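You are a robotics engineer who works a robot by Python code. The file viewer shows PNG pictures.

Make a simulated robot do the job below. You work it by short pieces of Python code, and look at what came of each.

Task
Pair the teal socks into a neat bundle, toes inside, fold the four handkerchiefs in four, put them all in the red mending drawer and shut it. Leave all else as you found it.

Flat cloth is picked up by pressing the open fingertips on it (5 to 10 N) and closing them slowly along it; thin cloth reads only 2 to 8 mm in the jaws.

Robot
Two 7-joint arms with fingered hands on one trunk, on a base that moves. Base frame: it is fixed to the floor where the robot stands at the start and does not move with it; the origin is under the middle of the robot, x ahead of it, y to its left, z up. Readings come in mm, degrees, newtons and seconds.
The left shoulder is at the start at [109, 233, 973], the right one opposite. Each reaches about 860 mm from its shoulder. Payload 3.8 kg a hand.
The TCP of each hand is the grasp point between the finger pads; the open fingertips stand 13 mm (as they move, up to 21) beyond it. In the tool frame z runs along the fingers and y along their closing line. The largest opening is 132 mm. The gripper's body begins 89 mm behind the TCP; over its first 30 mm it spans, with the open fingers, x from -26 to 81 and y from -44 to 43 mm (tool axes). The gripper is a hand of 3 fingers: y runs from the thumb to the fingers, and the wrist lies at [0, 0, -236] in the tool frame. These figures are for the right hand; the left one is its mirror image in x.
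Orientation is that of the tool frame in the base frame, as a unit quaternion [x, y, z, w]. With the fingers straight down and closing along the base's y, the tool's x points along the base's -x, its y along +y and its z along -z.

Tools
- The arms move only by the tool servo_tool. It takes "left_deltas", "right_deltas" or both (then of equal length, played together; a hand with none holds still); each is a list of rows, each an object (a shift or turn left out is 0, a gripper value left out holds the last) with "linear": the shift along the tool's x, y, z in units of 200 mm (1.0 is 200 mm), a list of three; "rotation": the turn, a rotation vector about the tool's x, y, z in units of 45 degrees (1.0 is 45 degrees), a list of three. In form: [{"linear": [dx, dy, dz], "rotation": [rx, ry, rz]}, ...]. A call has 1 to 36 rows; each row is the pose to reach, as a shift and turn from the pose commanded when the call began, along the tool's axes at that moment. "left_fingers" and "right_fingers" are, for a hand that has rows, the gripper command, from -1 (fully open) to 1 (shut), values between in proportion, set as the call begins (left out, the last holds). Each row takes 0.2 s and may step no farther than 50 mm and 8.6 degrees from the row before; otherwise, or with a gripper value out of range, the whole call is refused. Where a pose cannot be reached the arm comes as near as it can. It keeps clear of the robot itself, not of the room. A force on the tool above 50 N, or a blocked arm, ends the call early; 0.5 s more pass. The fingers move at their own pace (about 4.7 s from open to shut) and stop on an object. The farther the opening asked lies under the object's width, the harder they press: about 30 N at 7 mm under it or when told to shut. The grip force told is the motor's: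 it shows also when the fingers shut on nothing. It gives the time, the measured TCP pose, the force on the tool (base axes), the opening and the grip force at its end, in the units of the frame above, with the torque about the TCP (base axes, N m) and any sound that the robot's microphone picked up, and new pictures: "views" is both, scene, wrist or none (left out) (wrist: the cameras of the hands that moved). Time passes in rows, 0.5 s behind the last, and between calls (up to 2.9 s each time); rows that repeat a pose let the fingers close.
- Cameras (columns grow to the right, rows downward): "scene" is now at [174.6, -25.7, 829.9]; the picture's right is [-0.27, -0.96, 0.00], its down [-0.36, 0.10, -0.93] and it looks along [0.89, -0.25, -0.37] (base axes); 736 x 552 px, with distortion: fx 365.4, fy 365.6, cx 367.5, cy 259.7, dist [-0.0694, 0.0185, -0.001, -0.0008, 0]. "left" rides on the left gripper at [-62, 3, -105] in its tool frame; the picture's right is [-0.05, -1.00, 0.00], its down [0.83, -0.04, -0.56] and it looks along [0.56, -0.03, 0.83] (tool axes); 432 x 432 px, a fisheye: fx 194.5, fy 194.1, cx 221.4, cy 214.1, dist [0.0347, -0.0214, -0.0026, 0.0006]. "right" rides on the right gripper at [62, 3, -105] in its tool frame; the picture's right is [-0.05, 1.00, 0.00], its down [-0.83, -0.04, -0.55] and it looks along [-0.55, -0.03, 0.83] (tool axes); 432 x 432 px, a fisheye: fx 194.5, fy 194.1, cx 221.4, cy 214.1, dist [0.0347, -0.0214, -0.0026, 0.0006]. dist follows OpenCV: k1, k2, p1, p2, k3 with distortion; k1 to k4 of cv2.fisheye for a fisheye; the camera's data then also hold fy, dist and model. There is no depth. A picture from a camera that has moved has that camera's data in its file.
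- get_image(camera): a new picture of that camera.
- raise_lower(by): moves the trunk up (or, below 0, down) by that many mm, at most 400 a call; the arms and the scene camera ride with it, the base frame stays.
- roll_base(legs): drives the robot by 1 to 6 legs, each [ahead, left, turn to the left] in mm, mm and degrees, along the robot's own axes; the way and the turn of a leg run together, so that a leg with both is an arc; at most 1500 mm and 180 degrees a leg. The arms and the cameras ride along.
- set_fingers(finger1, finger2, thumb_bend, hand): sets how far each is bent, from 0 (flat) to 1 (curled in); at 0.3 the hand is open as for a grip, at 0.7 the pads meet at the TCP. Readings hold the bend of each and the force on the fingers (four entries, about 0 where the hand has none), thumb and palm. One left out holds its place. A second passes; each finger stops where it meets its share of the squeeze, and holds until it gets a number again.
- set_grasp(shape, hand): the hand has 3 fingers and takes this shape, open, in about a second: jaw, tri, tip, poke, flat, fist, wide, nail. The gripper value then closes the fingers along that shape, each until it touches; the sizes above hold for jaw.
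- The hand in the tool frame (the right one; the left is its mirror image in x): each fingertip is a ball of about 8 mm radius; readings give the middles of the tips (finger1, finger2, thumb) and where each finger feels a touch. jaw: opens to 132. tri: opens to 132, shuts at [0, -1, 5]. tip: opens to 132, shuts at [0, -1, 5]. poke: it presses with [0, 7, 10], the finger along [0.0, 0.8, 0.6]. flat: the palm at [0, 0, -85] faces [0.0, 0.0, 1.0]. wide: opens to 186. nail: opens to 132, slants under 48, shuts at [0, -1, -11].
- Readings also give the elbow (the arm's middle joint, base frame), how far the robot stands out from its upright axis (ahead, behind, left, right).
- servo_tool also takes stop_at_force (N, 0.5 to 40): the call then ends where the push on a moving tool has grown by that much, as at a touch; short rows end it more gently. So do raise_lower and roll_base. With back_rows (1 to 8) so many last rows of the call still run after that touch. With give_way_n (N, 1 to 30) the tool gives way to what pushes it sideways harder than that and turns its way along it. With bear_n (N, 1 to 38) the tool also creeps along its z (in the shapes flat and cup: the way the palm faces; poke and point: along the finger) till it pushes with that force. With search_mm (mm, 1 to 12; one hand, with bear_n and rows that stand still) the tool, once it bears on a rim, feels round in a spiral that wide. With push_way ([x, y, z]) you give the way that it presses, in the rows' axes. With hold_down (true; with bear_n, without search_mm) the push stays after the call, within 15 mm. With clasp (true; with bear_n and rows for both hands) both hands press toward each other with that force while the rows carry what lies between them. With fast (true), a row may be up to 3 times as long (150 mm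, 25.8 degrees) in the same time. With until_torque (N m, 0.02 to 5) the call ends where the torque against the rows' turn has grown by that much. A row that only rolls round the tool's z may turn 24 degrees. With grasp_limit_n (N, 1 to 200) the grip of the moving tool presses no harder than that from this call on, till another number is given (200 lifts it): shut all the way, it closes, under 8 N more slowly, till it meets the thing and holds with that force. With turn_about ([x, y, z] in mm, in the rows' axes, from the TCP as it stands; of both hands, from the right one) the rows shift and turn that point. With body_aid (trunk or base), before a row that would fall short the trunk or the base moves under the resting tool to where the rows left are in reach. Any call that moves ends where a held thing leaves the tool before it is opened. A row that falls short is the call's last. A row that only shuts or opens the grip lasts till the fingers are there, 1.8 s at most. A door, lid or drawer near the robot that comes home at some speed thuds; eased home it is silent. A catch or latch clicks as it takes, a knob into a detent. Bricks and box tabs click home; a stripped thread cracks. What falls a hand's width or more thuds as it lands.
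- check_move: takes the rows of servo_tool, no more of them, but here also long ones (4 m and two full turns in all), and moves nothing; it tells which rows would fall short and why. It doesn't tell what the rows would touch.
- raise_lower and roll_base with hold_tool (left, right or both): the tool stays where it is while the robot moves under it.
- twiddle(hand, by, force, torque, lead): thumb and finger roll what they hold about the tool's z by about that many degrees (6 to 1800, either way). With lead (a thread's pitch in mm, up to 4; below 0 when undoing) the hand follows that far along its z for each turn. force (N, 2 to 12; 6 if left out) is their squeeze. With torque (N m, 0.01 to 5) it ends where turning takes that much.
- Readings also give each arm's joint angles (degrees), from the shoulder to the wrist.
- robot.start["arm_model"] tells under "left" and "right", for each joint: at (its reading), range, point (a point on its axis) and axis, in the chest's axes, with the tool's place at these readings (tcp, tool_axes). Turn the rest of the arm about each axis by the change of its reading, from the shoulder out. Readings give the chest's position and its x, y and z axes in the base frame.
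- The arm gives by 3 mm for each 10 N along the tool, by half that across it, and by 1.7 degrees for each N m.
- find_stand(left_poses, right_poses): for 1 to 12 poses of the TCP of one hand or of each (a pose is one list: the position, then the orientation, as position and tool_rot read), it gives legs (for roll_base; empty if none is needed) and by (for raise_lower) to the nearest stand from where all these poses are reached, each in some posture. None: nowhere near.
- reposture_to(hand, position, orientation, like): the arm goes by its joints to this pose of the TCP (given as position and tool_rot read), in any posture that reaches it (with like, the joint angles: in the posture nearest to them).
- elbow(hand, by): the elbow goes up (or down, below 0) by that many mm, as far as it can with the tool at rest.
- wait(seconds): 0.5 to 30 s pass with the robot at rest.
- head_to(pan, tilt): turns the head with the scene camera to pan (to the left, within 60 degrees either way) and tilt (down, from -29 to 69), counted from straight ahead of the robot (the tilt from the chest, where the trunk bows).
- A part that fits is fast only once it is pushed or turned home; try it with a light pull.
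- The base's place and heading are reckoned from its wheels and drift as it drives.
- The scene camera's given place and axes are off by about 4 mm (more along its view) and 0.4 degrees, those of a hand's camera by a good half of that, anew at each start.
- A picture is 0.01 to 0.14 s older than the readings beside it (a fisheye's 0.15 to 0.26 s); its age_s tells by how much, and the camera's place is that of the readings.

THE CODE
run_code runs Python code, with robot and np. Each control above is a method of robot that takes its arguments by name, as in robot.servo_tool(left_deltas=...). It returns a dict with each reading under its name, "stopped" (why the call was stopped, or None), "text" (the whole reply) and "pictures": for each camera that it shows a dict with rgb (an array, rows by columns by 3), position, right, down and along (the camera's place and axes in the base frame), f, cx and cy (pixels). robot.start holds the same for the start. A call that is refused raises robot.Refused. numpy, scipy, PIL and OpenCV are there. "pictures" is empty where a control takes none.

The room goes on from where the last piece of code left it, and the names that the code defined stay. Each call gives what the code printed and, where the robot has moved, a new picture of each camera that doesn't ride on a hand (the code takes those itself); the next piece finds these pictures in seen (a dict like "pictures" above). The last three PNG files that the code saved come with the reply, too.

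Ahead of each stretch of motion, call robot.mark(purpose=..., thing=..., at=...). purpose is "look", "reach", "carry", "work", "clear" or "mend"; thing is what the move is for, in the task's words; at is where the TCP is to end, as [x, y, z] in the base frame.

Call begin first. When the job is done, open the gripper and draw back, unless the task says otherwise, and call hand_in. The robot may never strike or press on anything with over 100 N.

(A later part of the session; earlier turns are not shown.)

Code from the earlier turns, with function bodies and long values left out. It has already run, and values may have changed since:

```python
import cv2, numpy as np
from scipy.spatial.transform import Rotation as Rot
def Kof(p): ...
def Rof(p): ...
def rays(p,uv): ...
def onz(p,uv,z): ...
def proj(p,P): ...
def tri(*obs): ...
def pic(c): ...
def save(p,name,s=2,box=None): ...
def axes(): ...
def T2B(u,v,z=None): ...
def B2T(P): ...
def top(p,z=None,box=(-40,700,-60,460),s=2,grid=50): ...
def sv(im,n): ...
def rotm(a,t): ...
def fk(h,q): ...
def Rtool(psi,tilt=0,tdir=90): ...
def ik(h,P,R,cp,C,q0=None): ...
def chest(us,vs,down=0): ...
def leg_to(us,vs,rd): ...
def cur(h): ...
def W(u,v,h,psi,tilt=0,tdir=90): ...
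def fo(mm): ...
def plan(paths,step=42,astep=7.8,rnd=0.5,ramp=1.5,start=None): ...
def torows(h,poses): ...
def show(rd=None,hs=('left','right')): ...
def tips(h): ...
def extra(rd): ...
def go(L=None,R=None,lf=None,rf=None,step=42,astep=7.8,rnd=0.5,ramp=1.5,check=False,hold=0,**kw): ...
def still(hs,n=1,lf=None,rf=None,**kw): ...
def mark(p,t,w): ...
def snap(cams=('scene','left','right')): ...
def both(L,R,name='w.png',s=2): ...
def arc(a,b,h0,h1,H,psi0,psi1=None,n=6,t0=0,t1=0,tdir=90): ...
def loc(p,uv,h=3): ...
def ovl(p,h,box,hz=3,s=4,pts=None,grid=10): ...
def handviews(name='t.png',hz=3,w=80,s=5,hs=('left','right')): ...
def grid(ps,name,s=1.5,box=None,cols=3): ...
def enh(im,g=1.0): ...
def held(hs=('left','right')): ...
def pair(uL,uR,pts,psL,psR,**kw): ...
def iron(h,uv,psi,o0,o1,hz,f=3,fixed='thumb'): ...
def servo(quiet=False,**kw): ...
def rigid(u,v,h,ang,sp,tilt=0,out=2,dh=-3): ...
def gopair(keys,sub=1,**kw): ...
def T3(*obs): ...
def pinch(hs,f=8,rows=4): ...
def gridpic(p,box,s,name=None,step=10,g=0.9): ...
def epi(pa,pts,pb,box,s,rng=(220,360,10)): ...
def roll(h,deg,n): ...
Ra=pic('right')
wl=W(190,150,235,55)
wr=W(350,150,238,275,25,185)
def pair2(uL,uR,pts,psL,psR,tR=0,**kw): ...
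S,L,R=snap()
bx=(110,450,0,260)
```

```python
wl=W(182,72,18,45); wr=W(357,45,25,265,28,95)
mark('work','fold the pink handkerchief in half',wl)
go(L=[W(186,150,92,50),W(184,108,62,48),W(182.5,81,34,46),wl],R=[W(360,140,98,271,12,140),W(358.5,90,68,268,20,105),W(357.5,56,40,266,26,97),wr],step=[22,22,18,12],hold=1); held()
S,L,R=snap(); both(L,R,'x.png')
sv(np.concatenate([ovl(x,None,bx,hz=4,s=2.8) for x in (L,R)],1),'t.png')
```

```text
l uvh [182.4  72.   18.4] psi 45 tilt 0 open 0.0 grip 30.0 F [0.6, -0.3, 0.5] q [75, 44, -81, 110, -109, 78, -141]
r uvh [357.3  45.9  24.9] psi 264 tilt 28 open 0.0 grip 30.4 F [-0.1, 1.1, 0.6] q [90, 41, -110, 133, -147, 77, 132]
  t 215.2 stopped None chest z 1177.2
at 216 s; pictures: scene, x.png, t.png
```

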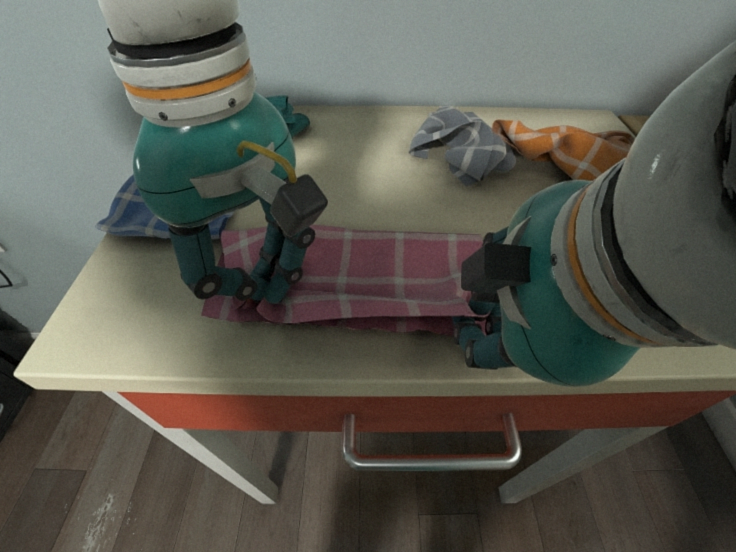

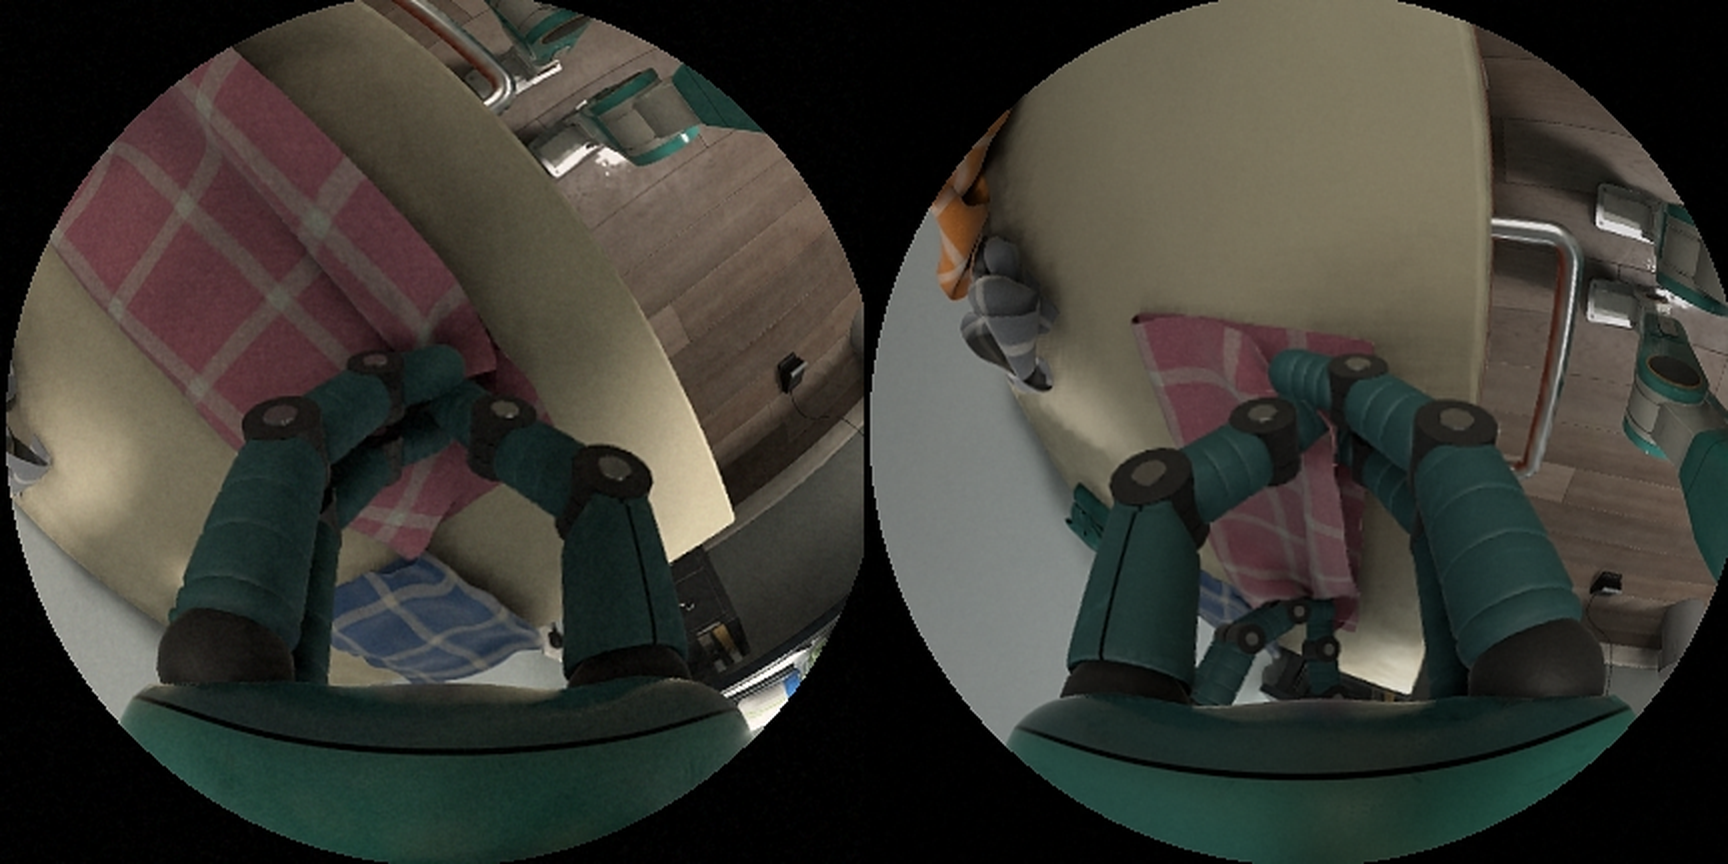

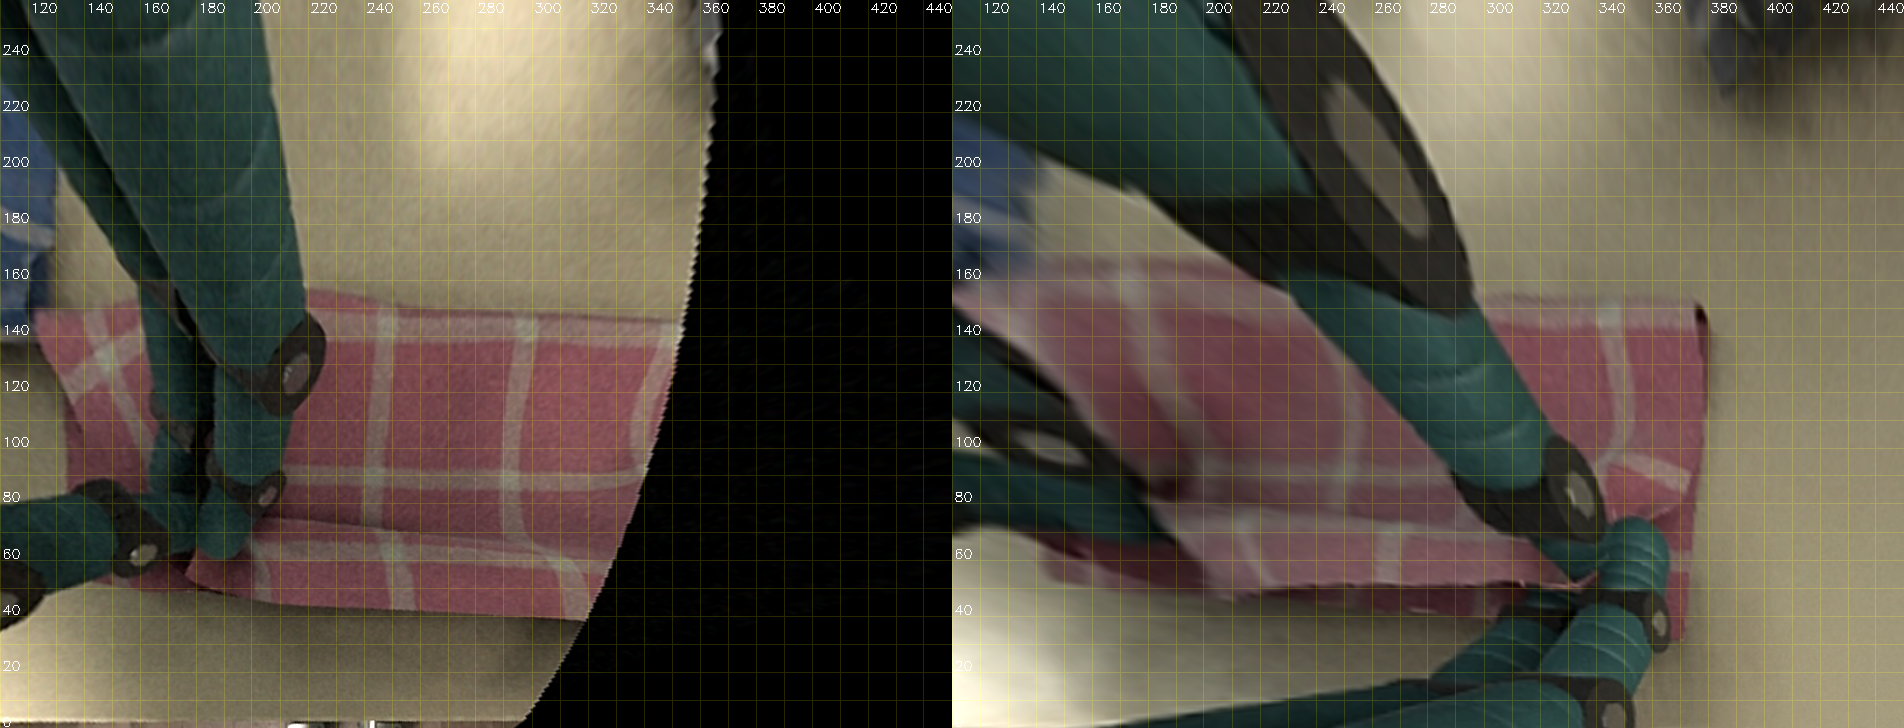

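```python
mark('clear','pink handkerchief',W(176,66,60,45))
go(L=[W(175,65,19,45)],R=[W(358,36,30,265,28,95)],lf=24,rf=24,step=3,ramp=1,quiet=True)
go(L=[W(175,66,45,45),W(178,70,65,45)],R=[W(360,28,55,265,24,95),W(345,75,85,280,5,95)],step=25)
S,L,R=snap(); both(L,R,'x.png')
sv(np.concatenate([ovl(x,None,bx,hz=4,s=2.8) for x in (S,L)],1),'t.png')
```

```text
l uvh [177.8  70.5  66. ] psi 45 tilt 0 open 23.8 grip 0.1 F [0.4, 0.5, -0.1] q [79, 46, -78, 115, -104, 82, -139]
r uvh [345.1  75.7  85.4] psi 280 tilt 5 open 23.8 grip 0.0 F [-0.2, 0.6, 0.4] q [104, 45, -105, 118, -98, 60, 85]
  t 218.9 stopped None chest z 1177.8
at 219 s; pictures: scene, x.png, t.png
```

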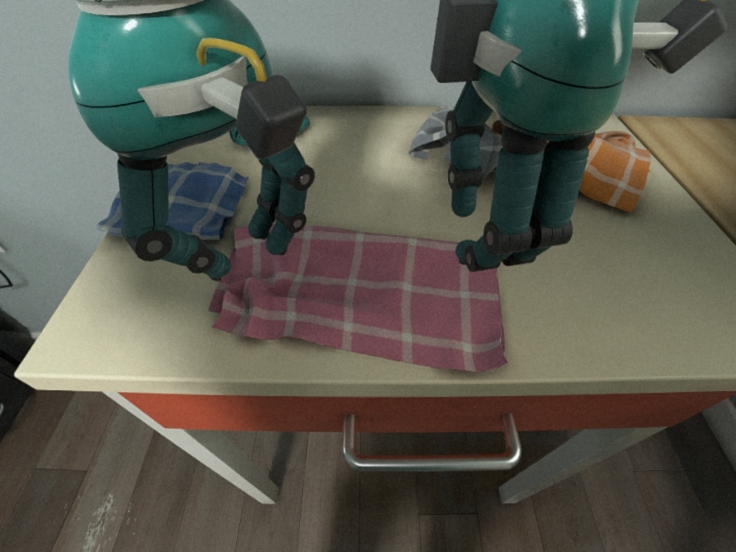

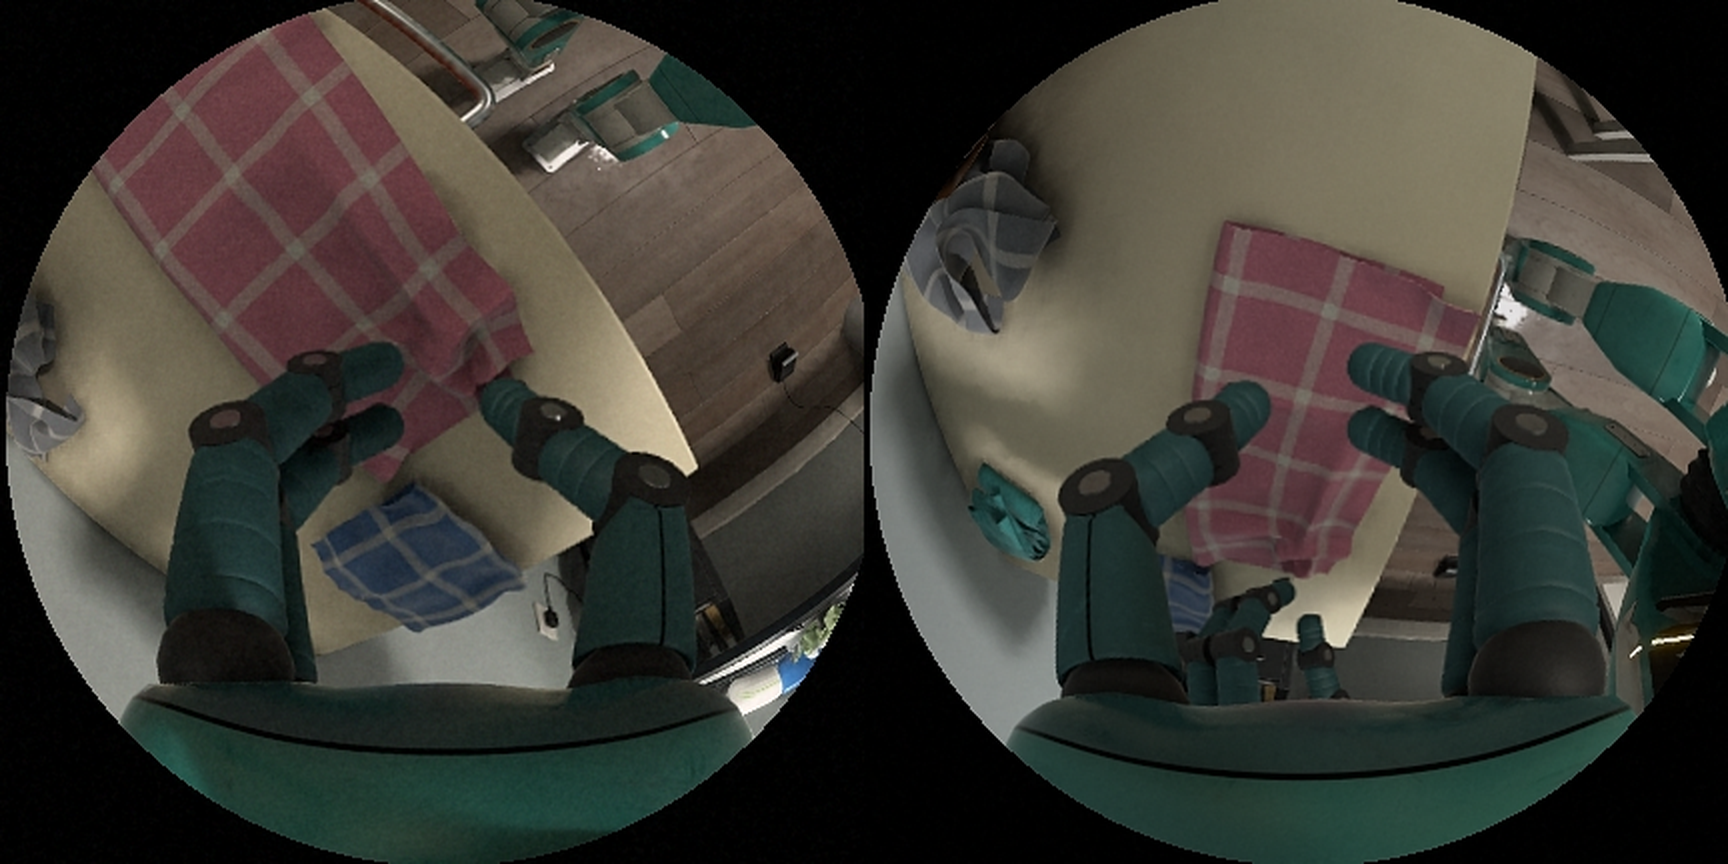

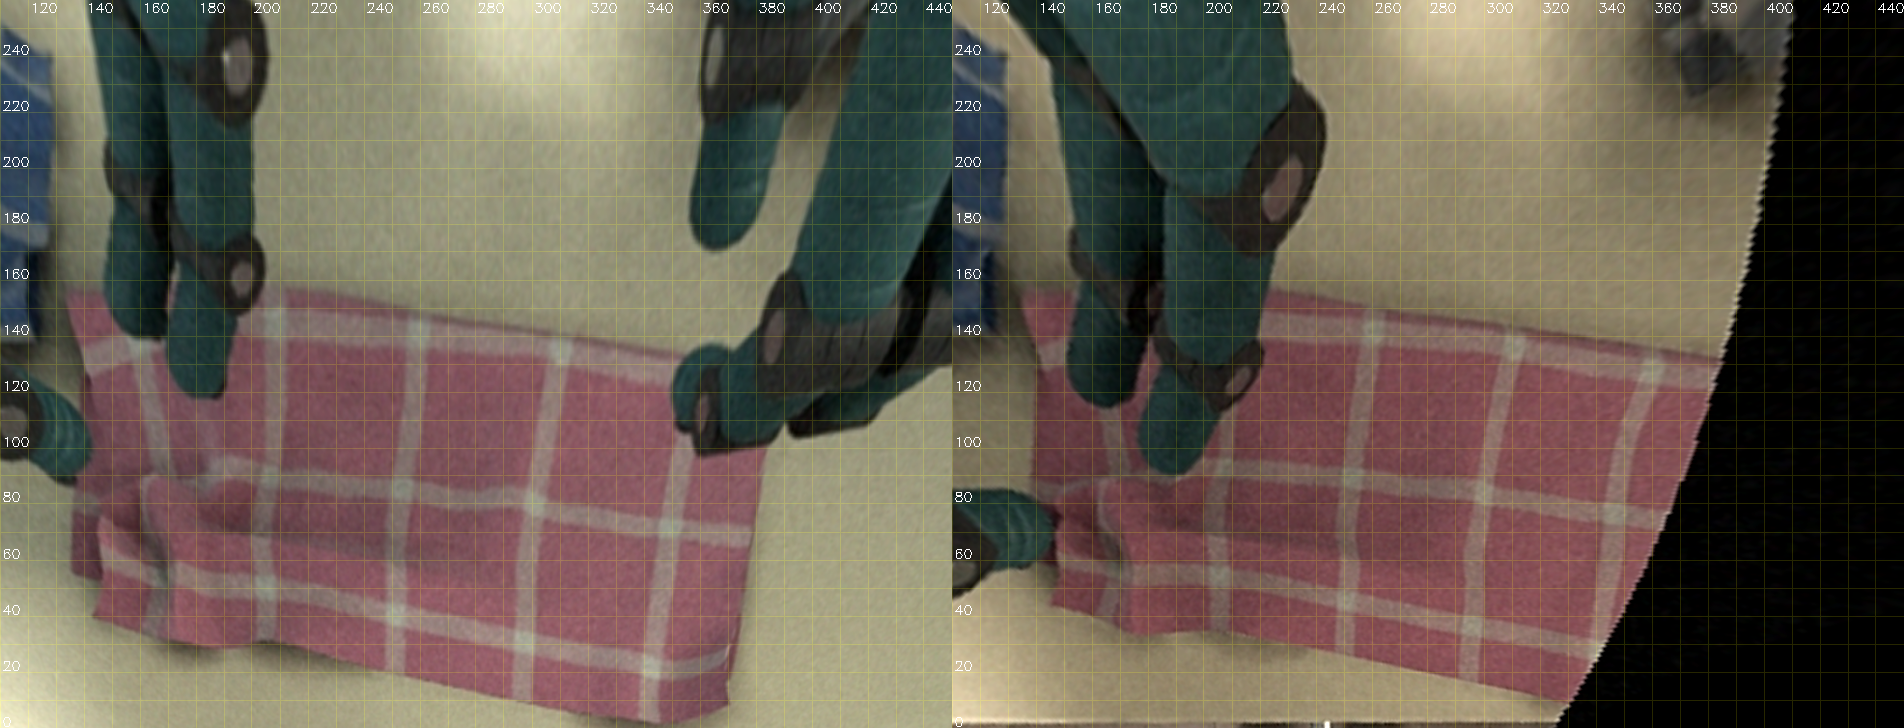

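```python
S,L,R=snap()
save(S,'s_now.png',1.5)
show()
import inspect
```

```text
l uvh [177.8  70.5  66. ] psi 45 tilt 0 open 23.8 grip 0.1 F [0.4, 0.5, -0.1] q [79, 46, -78, 115, -104, 82, -139]
r uvh [345.1  75.7  85.4] psi 280 tilt 5 open 23.8 grip 0.0 F [-0.2, 0.6, 0.4] q [104, 45, -105, 118, -98, 60, 85]
  t 218.9 stopped None chest z 1177.8
at 219 s; pictures: s_now.png
```

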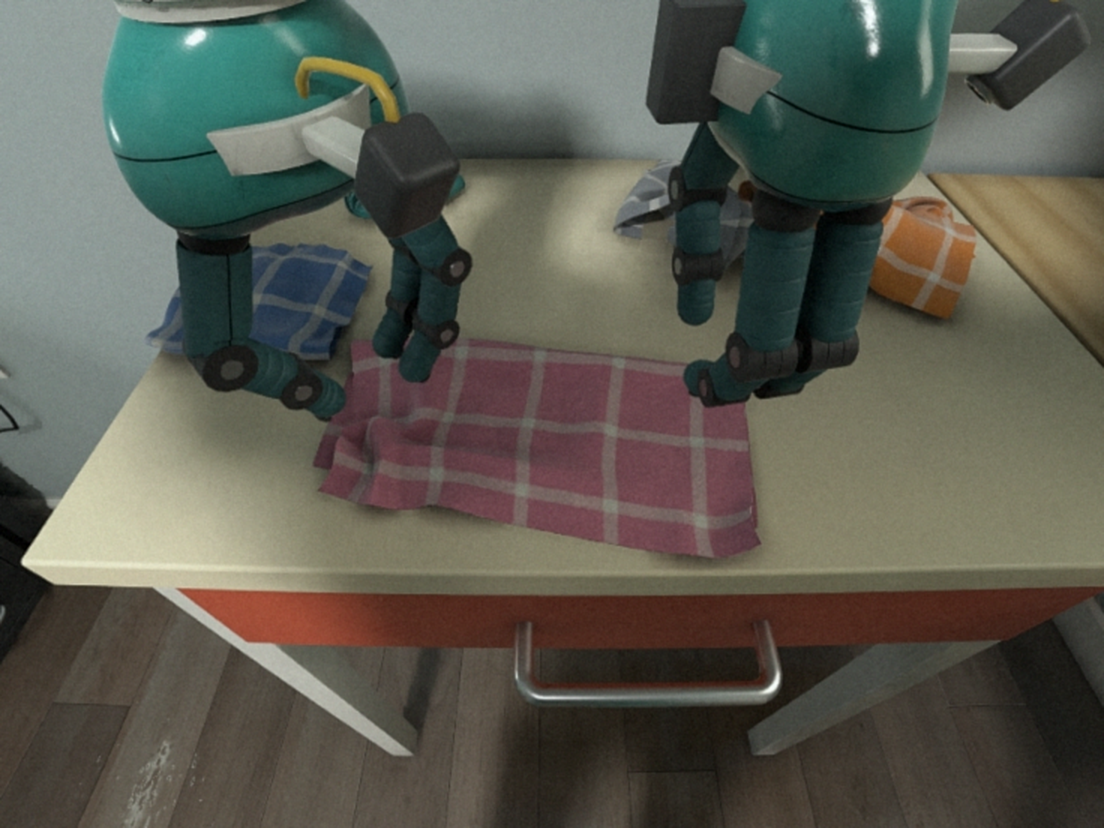

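```python
im=ovl(S,None,(100,420,-20,200),3,3.5)
sv(im,'p_top.png')
handviews('p_hv.png',3,110,3.5)
both(L,R,'p_both.png')
```

```text
Traceback (most recent call last):
  File "code76", line 3, in <module>
    handviews('p_hv.png',3,110,3.5)
    ~~~~~~~~~^^^^^^^^^^^^^^^^^^^^^^
  File "code33", line 24, in handviews
    c=B2T(cur(h)[0]); ims.append(ovl(pic(h),h,(c[0]-w,c[0]+w,c[1]-w,c[1]+w),hz,s)[:2*w*s,:2*w*s])
                                 ~~~^^^^^^^^^^^^^^^^^^^^^^^^^^^^^^^^^^^^^^^^^^^^^
  File "code33", line 19, in ovl
    for t in tips(h): cv2.circle(im,(int((t[0]-box[0])*s),int((box[3]-t[1])*s)),8*s,(255,0,0),1)
                      ~~~~~~~~~~^^^^^^^^^^^^^^^^^^^^^^^^^^^^^^^^^^^^^^^^^^^^^^^^^^^^^^^^^^^^^^^^
cv2.error: OpenCV(4.12.0) :-1: error: (-5:Bad argument) in function 'circle'
> Overload resolution failed:
>  - Argument 'radius' is required to be an integer
>  - Argument 'radius' is required to be an integer
at 219 s; pictures: p_top.png
```

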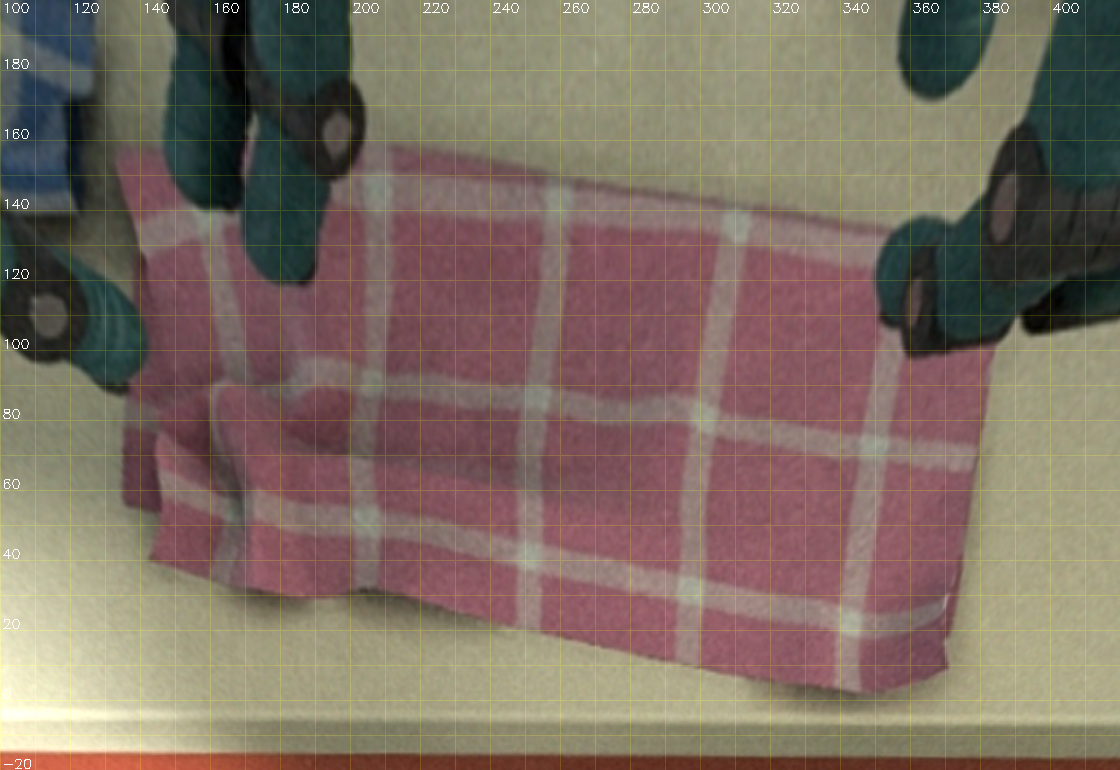

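```python
handviews('p_hv.png',3,110,3)
both(L,R,'p_both.png')
```

```text
at 219 s; pictures: p_hv.png, p_both.png
```

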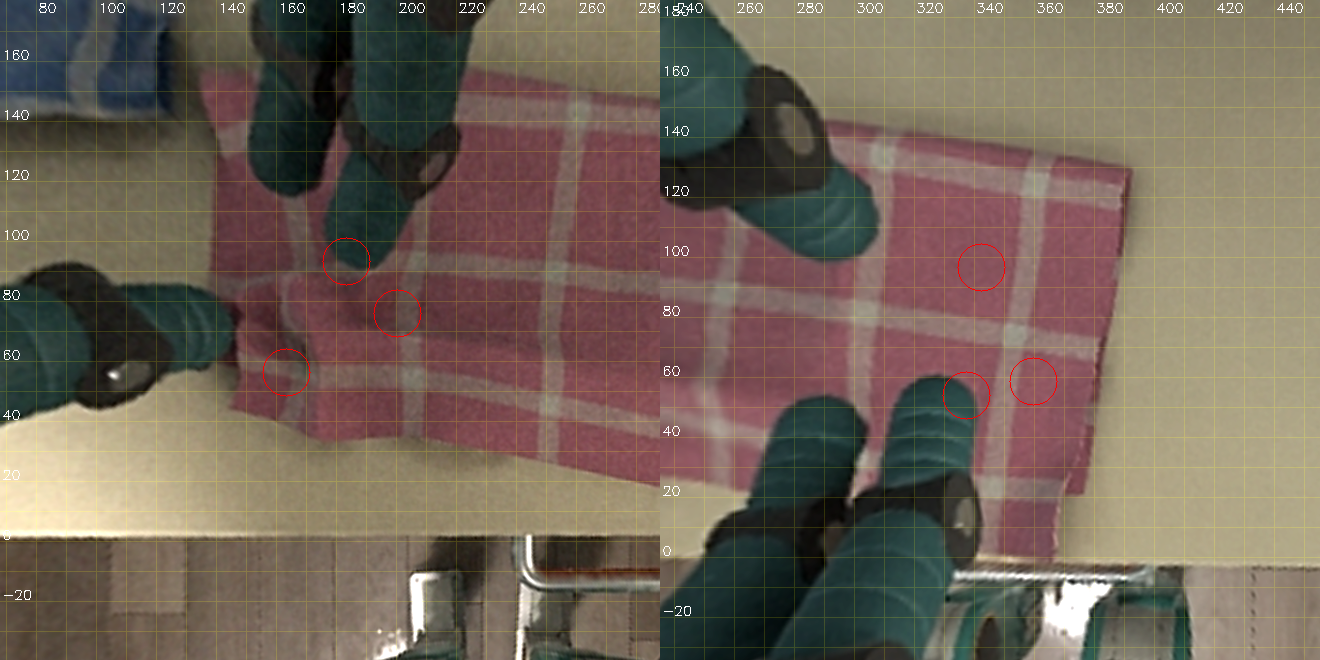

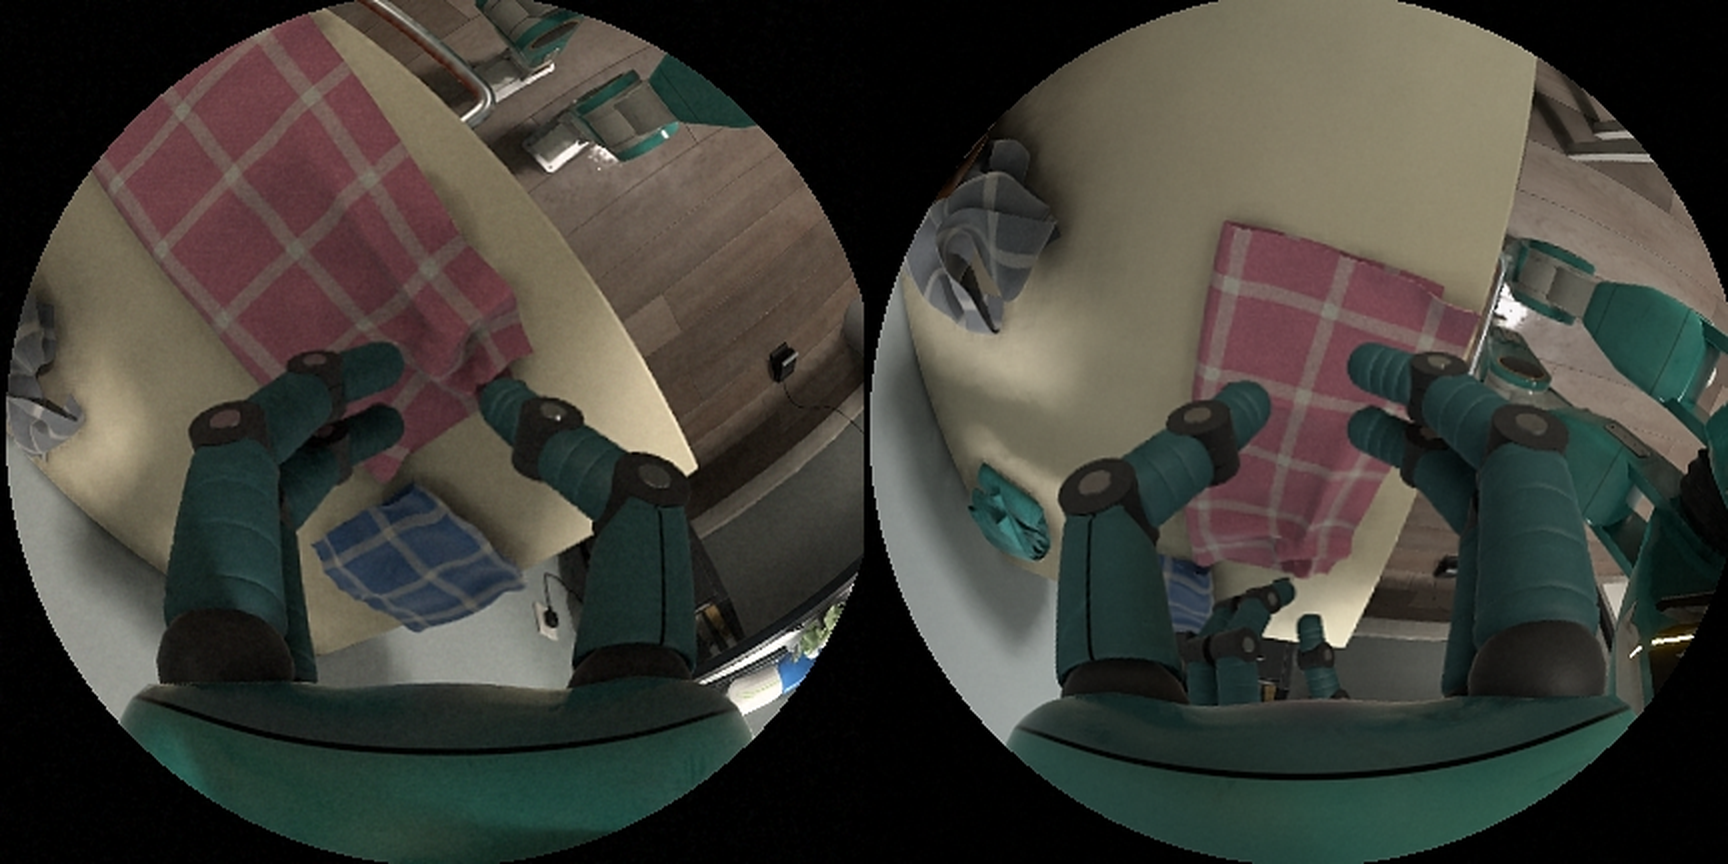

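```python
a,b=rigid(254,91,52,83,80,0,3.5)
print(B2T(a[0]),B2T(b[0]))
Lw=[W(186,64,68,122),W(200,55,68,200),W(222,48,62,277),a]
Rw=[W(335,95,82,298,4,150),W(318,118,76,317,3,190),W(292,134,66,336,3,230),b]
r=go(L=Lw,R=Rw,astep=20,check=True)
print(r if isinstance(r,str) else (r or {}).get('text','')[:900])
```

```text
[249.1  51.3 827. ] [258.9 130.7 830. ]
17 rows: left hand would fall short: row 10, 11, 12, 13, 14, 15, 16, 17 (row 10: joint 7 at its end (1 is at the shoulder); short by 4.0 mm and 134.0 degrees; another posture of the arm reaches the last pose; with body_aid the robot looks for a place from which the rows are in reach)
left fingertips at the last pose, as now bent (base frame): [[531.0, -127.0, 821.0], [555.0, -124.0, 822.0], [537.0, -85.0, 822.0]]
right fingertips at the last pose, as now bent (base frame): [[633.0, -111.0, 824.0], [610.0, -115.0, 825.0], [615.0, -73.0, 826.0]]
left hand would fall short: row 10, 11, 12, 13, 14, 15, 16, 17 (row 10: joint 7 at its end (1 is at the shoulder); short by 4.0 mm and 134.0 degrees; another posture of the arm reaches the last pose; with body_aid the robot looks for a place from which the rows are in reach)
left fingertips at the last pose, as now bent (base frame): [[531.0, -127.0, 821.0], [555.0, -124.0, 822.0], [537.0, -85.0, 822.0]]
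right fingertips at the last pose, as now bent (base frame): [[633.0, -111.0, 824.0], [610.0, -115.0, 825.0], [615.0, -73.0, 826.0]]
at 219 s; pictures: scene
```

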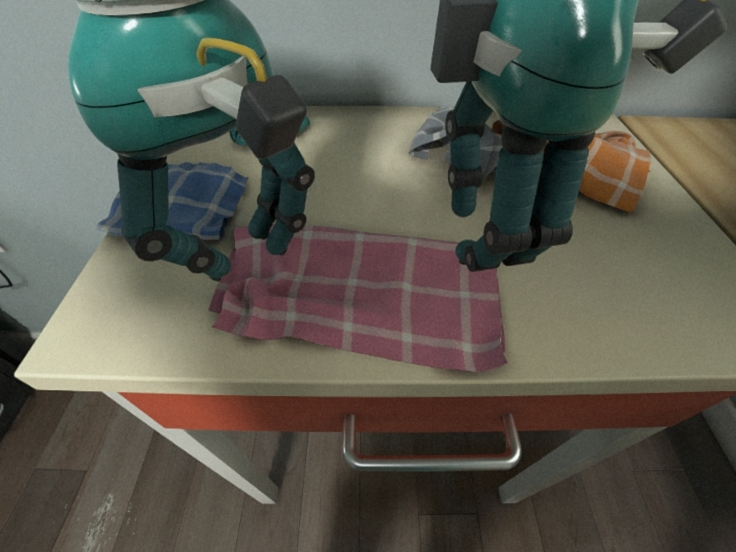

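```python
def torows(h,poses):
    p0,R0=cur(h); out=[]; prev=np.zeros(3)
    for p,Rm in poses:
        rv=np.degrees(Rot.from_matrix(R0.T@Rm).as_rotvec()); n=np.linalg.norm(rv)
        if n>30:
            alt=-rv/n*(360-n)
            if np.linalg.norm(alt-prev)<np.linalg.norm(rv-prev): rv=alt
        prev=rv
        out.append({'linear':(R0.T@(p-p0)/200).tolist(),'rotation':(rv/45).tolist()})
    return out
r=go(L=Lw,R=Rw,astep=20,check=True)
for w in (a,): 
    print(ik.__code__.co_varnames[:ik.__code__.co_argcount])
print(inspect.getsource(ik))
```

```text
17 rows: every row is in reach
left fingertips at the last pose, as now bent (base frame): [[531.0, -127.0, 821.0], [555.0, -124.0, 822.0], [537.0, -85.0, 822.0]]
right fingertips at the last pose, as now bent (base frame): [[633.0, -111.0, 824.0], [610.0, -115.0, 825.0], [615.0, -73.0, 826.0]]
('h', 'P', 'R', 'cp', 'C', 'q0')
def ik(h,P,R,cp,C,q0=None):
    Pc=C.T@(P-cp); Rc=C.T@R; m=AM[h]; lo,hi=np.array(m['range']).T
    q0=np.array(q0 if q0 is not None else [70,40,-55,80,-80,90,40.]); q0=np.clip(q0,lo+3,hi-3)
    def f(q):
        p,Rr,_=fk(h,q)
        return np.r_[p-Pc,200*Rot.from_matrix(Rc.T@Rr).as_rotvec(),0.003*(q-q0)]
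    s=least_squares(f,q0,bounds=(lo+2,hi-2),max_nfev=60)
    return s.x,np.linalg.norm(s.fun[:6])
at 219 s; pictures: scene
```

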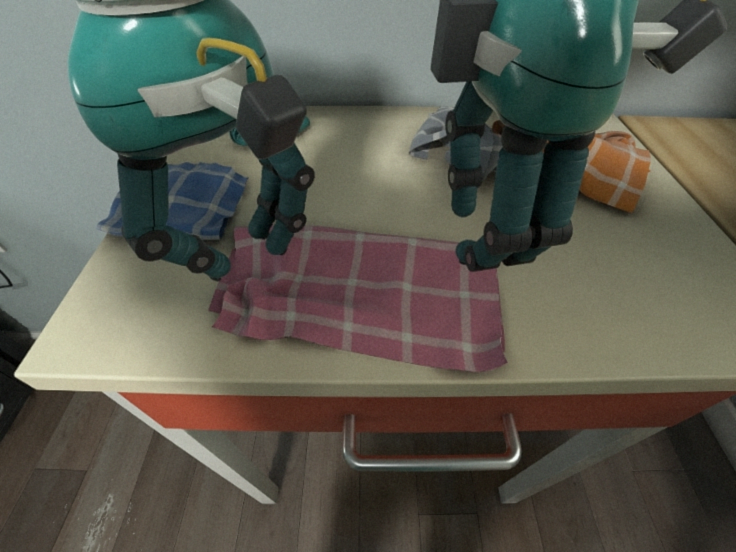

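```python
mark('reach','pink handkerchief',rigid(254,91,22,83,75,0,4)[0])
r=go(L=Lw,R=Rw,astep=19,lf=34,rf=34,fast=True)
handviews('p_hv2.png',4,80,4)
S,L,R=snap(); both(L,R,'p_both2.png')
```

```text
l uvh [250.   50.9  48.5] psi 353 tilt 3 open 32.8 grip 0.0 F [0.2, 0.1, -0.2] q [59, 26, -58, 112, -125, 104, 168]
r uvh [258.2 130.9  51. ] psi 353 tilt 4 open 33.1 grip 0.1 F [-0.1, 0.0, 0.2] q [99, 27, -99, 85, -82, 64, -8]
  t 223.0 stopped None chest z 1177.4
at 223 s; pictures: scene, p_hv2.png, p_both2.png
```

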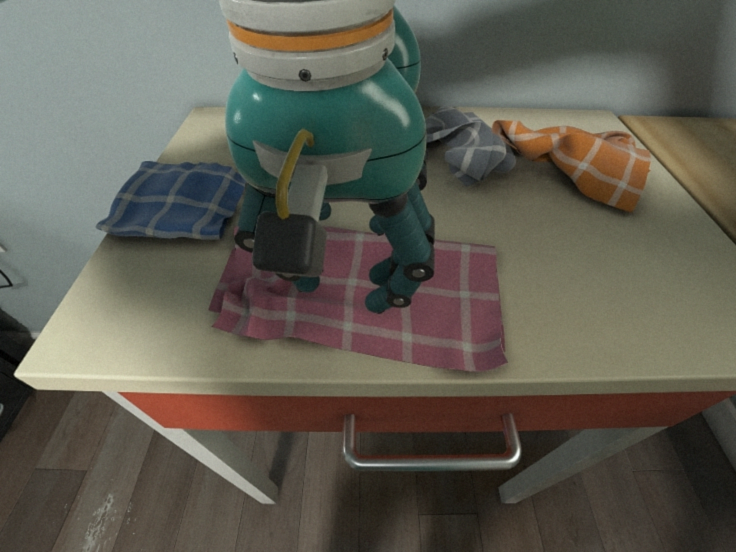

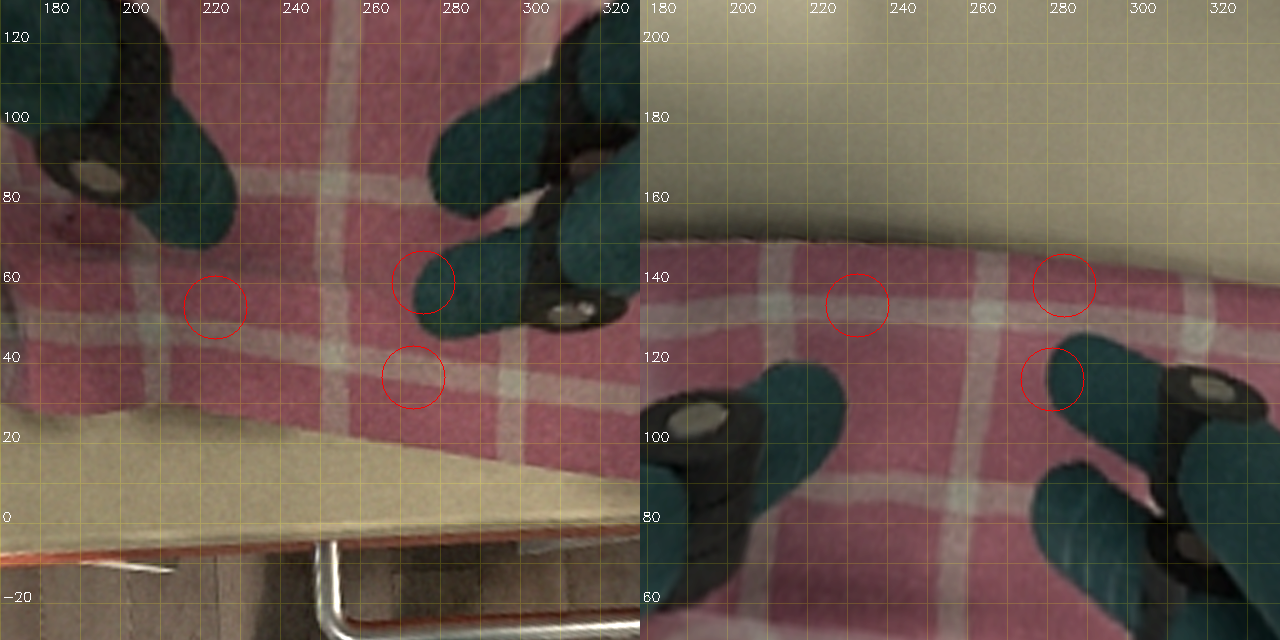

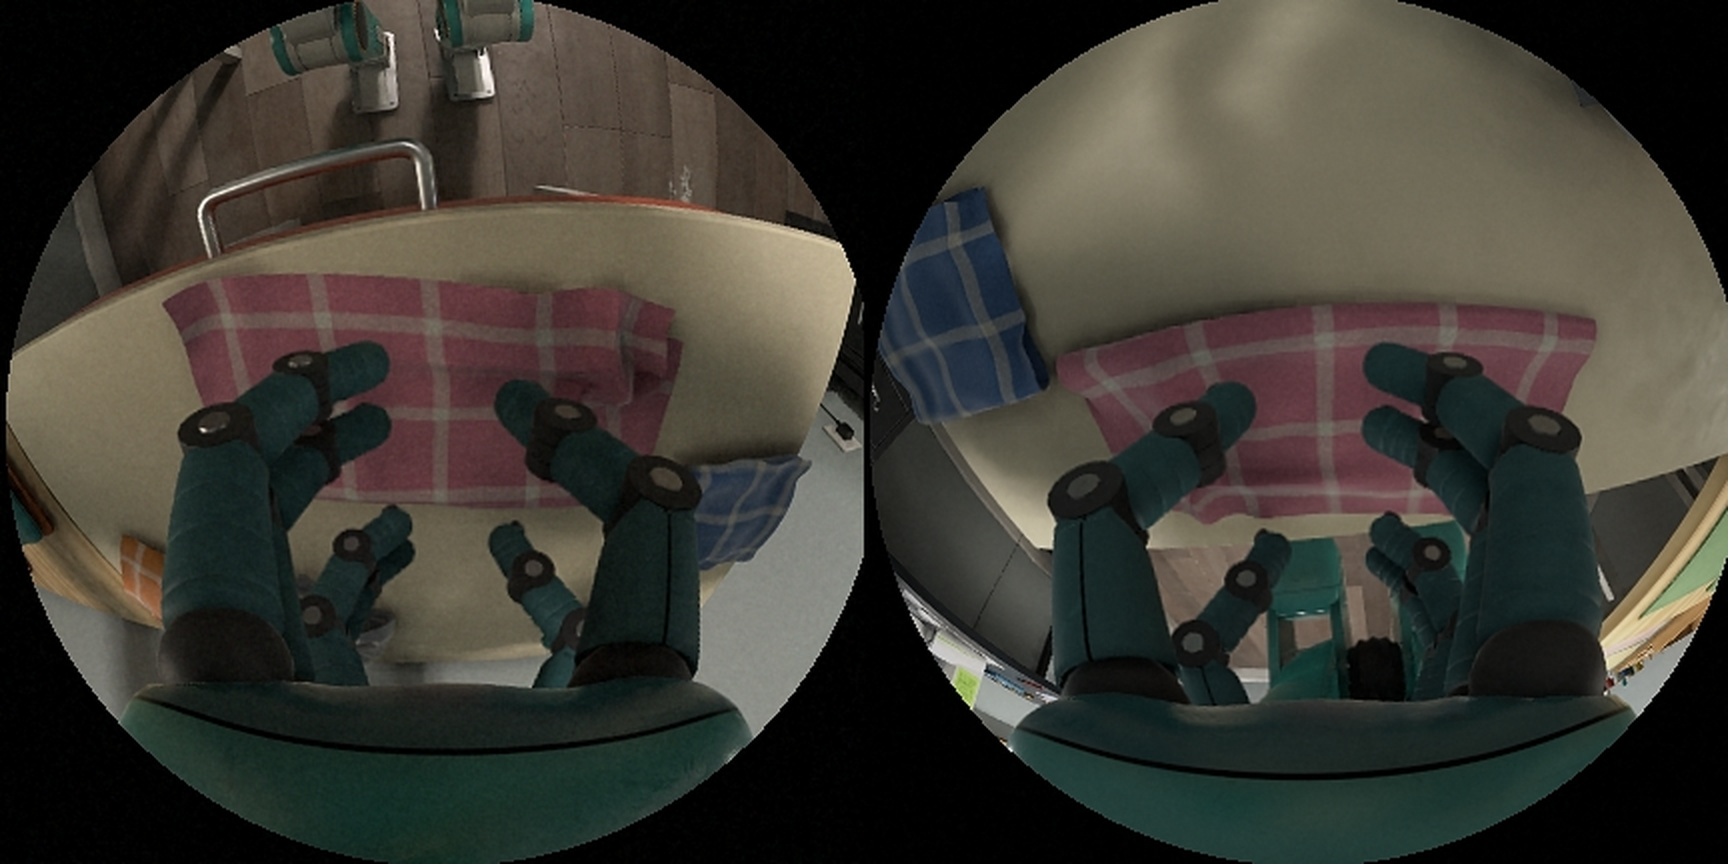

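```python
k0=(261,94.5,23,81,76,0,4)
a,b=rigid(*k0)
mark('reach','pink handkerchief',a)
go(L=[a],R=[b],step=14,quiet=True)
mark('work','pink handkerchief',a)
ps=pinch(['left','right'],9)
grid(ps,'p_pinch.png',2,(90,100,350,300),2)
```

```text
l uvh [255.4  57.8  12.9] psi 351 tilt 4 open 0.0 grip 29.5 F [0.6, 0.9, 7.3] q [58, 25, -62, 107, -129, 99, 163]
r uvh [266.6 130.5  17.5] psi 351 tilt 4 open 0.0 grip 30.2 F [-1.1, -0.4, 6.9] q [95, 26, -101, 83, -83, 62, -8]
  t 228.1 stopped None chest z 1177.5
at 228 s; pictures: scene, p_pinch.png
```

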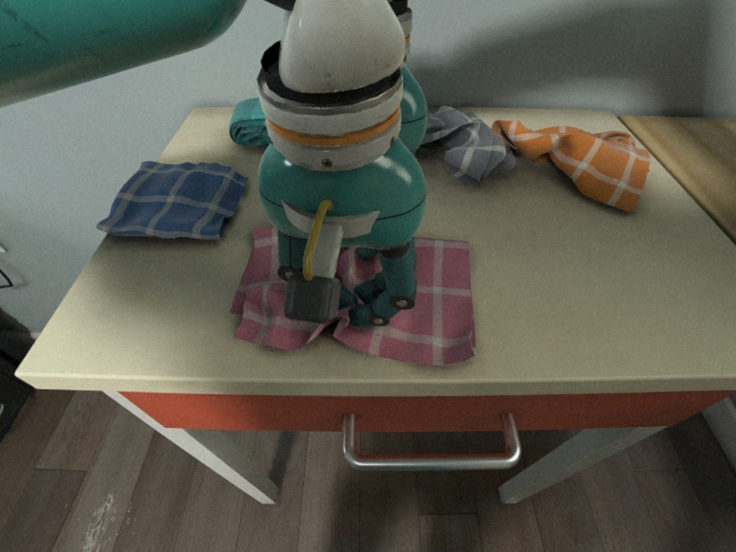

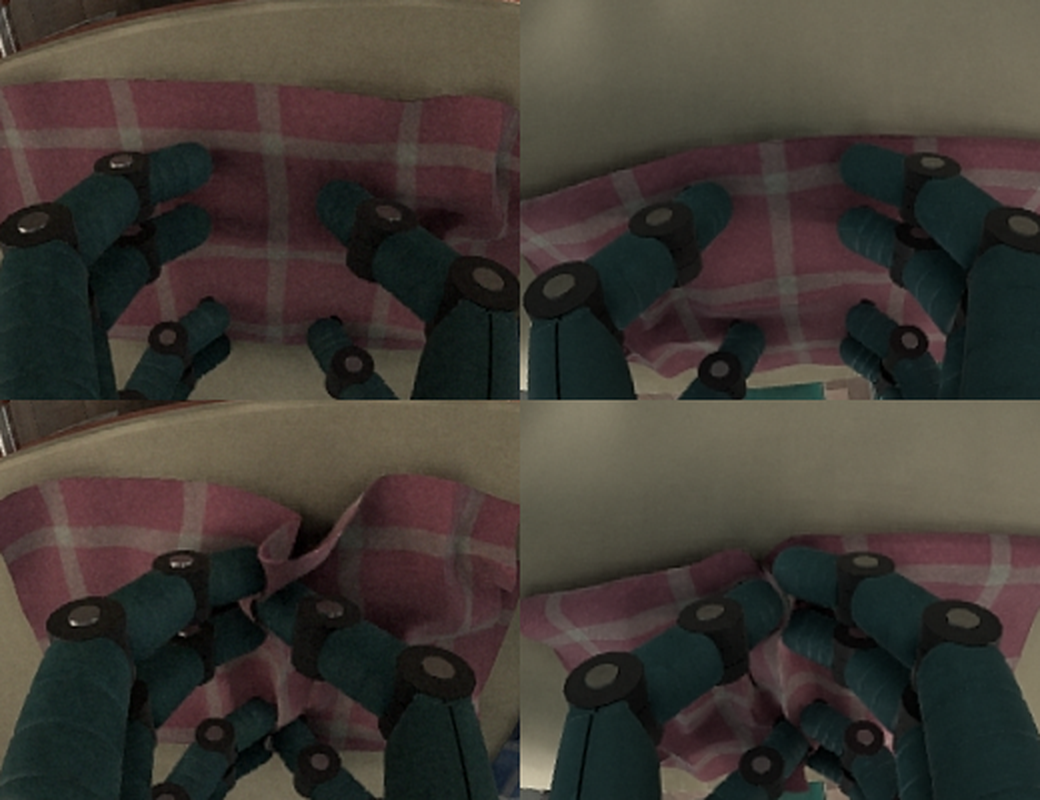

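```python
K=[(261,94,20,81,73.5,0,4),(261,94,55,81,73,0,4),(256,96,135,78,72,0,4),(180,112,142,40,72,8,4.5),(84,136,134,0,72,25,4.5)]
mark('work','pink handkerchief',rigid(*K[-1])[0])
c=gopair(K,step=[14,24,30,30],check=True)
if 'every row is in reach' in c['text']:
    gopair(K,step=[14,24,30,30]); held()
    S,L,R=snap(); both(L,R,'p_both3.png'); save(S,'p_s3.png',2,(0,100,400,420))
```

```text
19 rows: every row is in reach
left fingertips at the last pose, as now bent (base frame): [[561.0, 122.0, 900.0], [568.0, 99.0, 899.0], [575.0, 113.0, 905.0]]
right fingertips at the last pose, as now bent (base frame): [[588.0, 30.0, 901.0], [582.0, 53.0, 901.0], [597.0, 44.0, 908.0]]
l uvh [ 47.  136.9 127.3] psi 271 tilt 25 open 0.0 grip 29.9 F [1.3, 0.7, 0.0] q [64, 74, -62, 130, -123, 72, 75]
r uvh [120.  136.8 130. ] psi 269 tilt 26 open 0.0 grip 29.9 F [0.2, 0.6, 0.3] q [117, 11, -102, 90, -103, 61, 110]
  t 232.4 stopped None chest z 1177.3
at 233 s; pictures: scene, p_both3.png, p_s3.png
```

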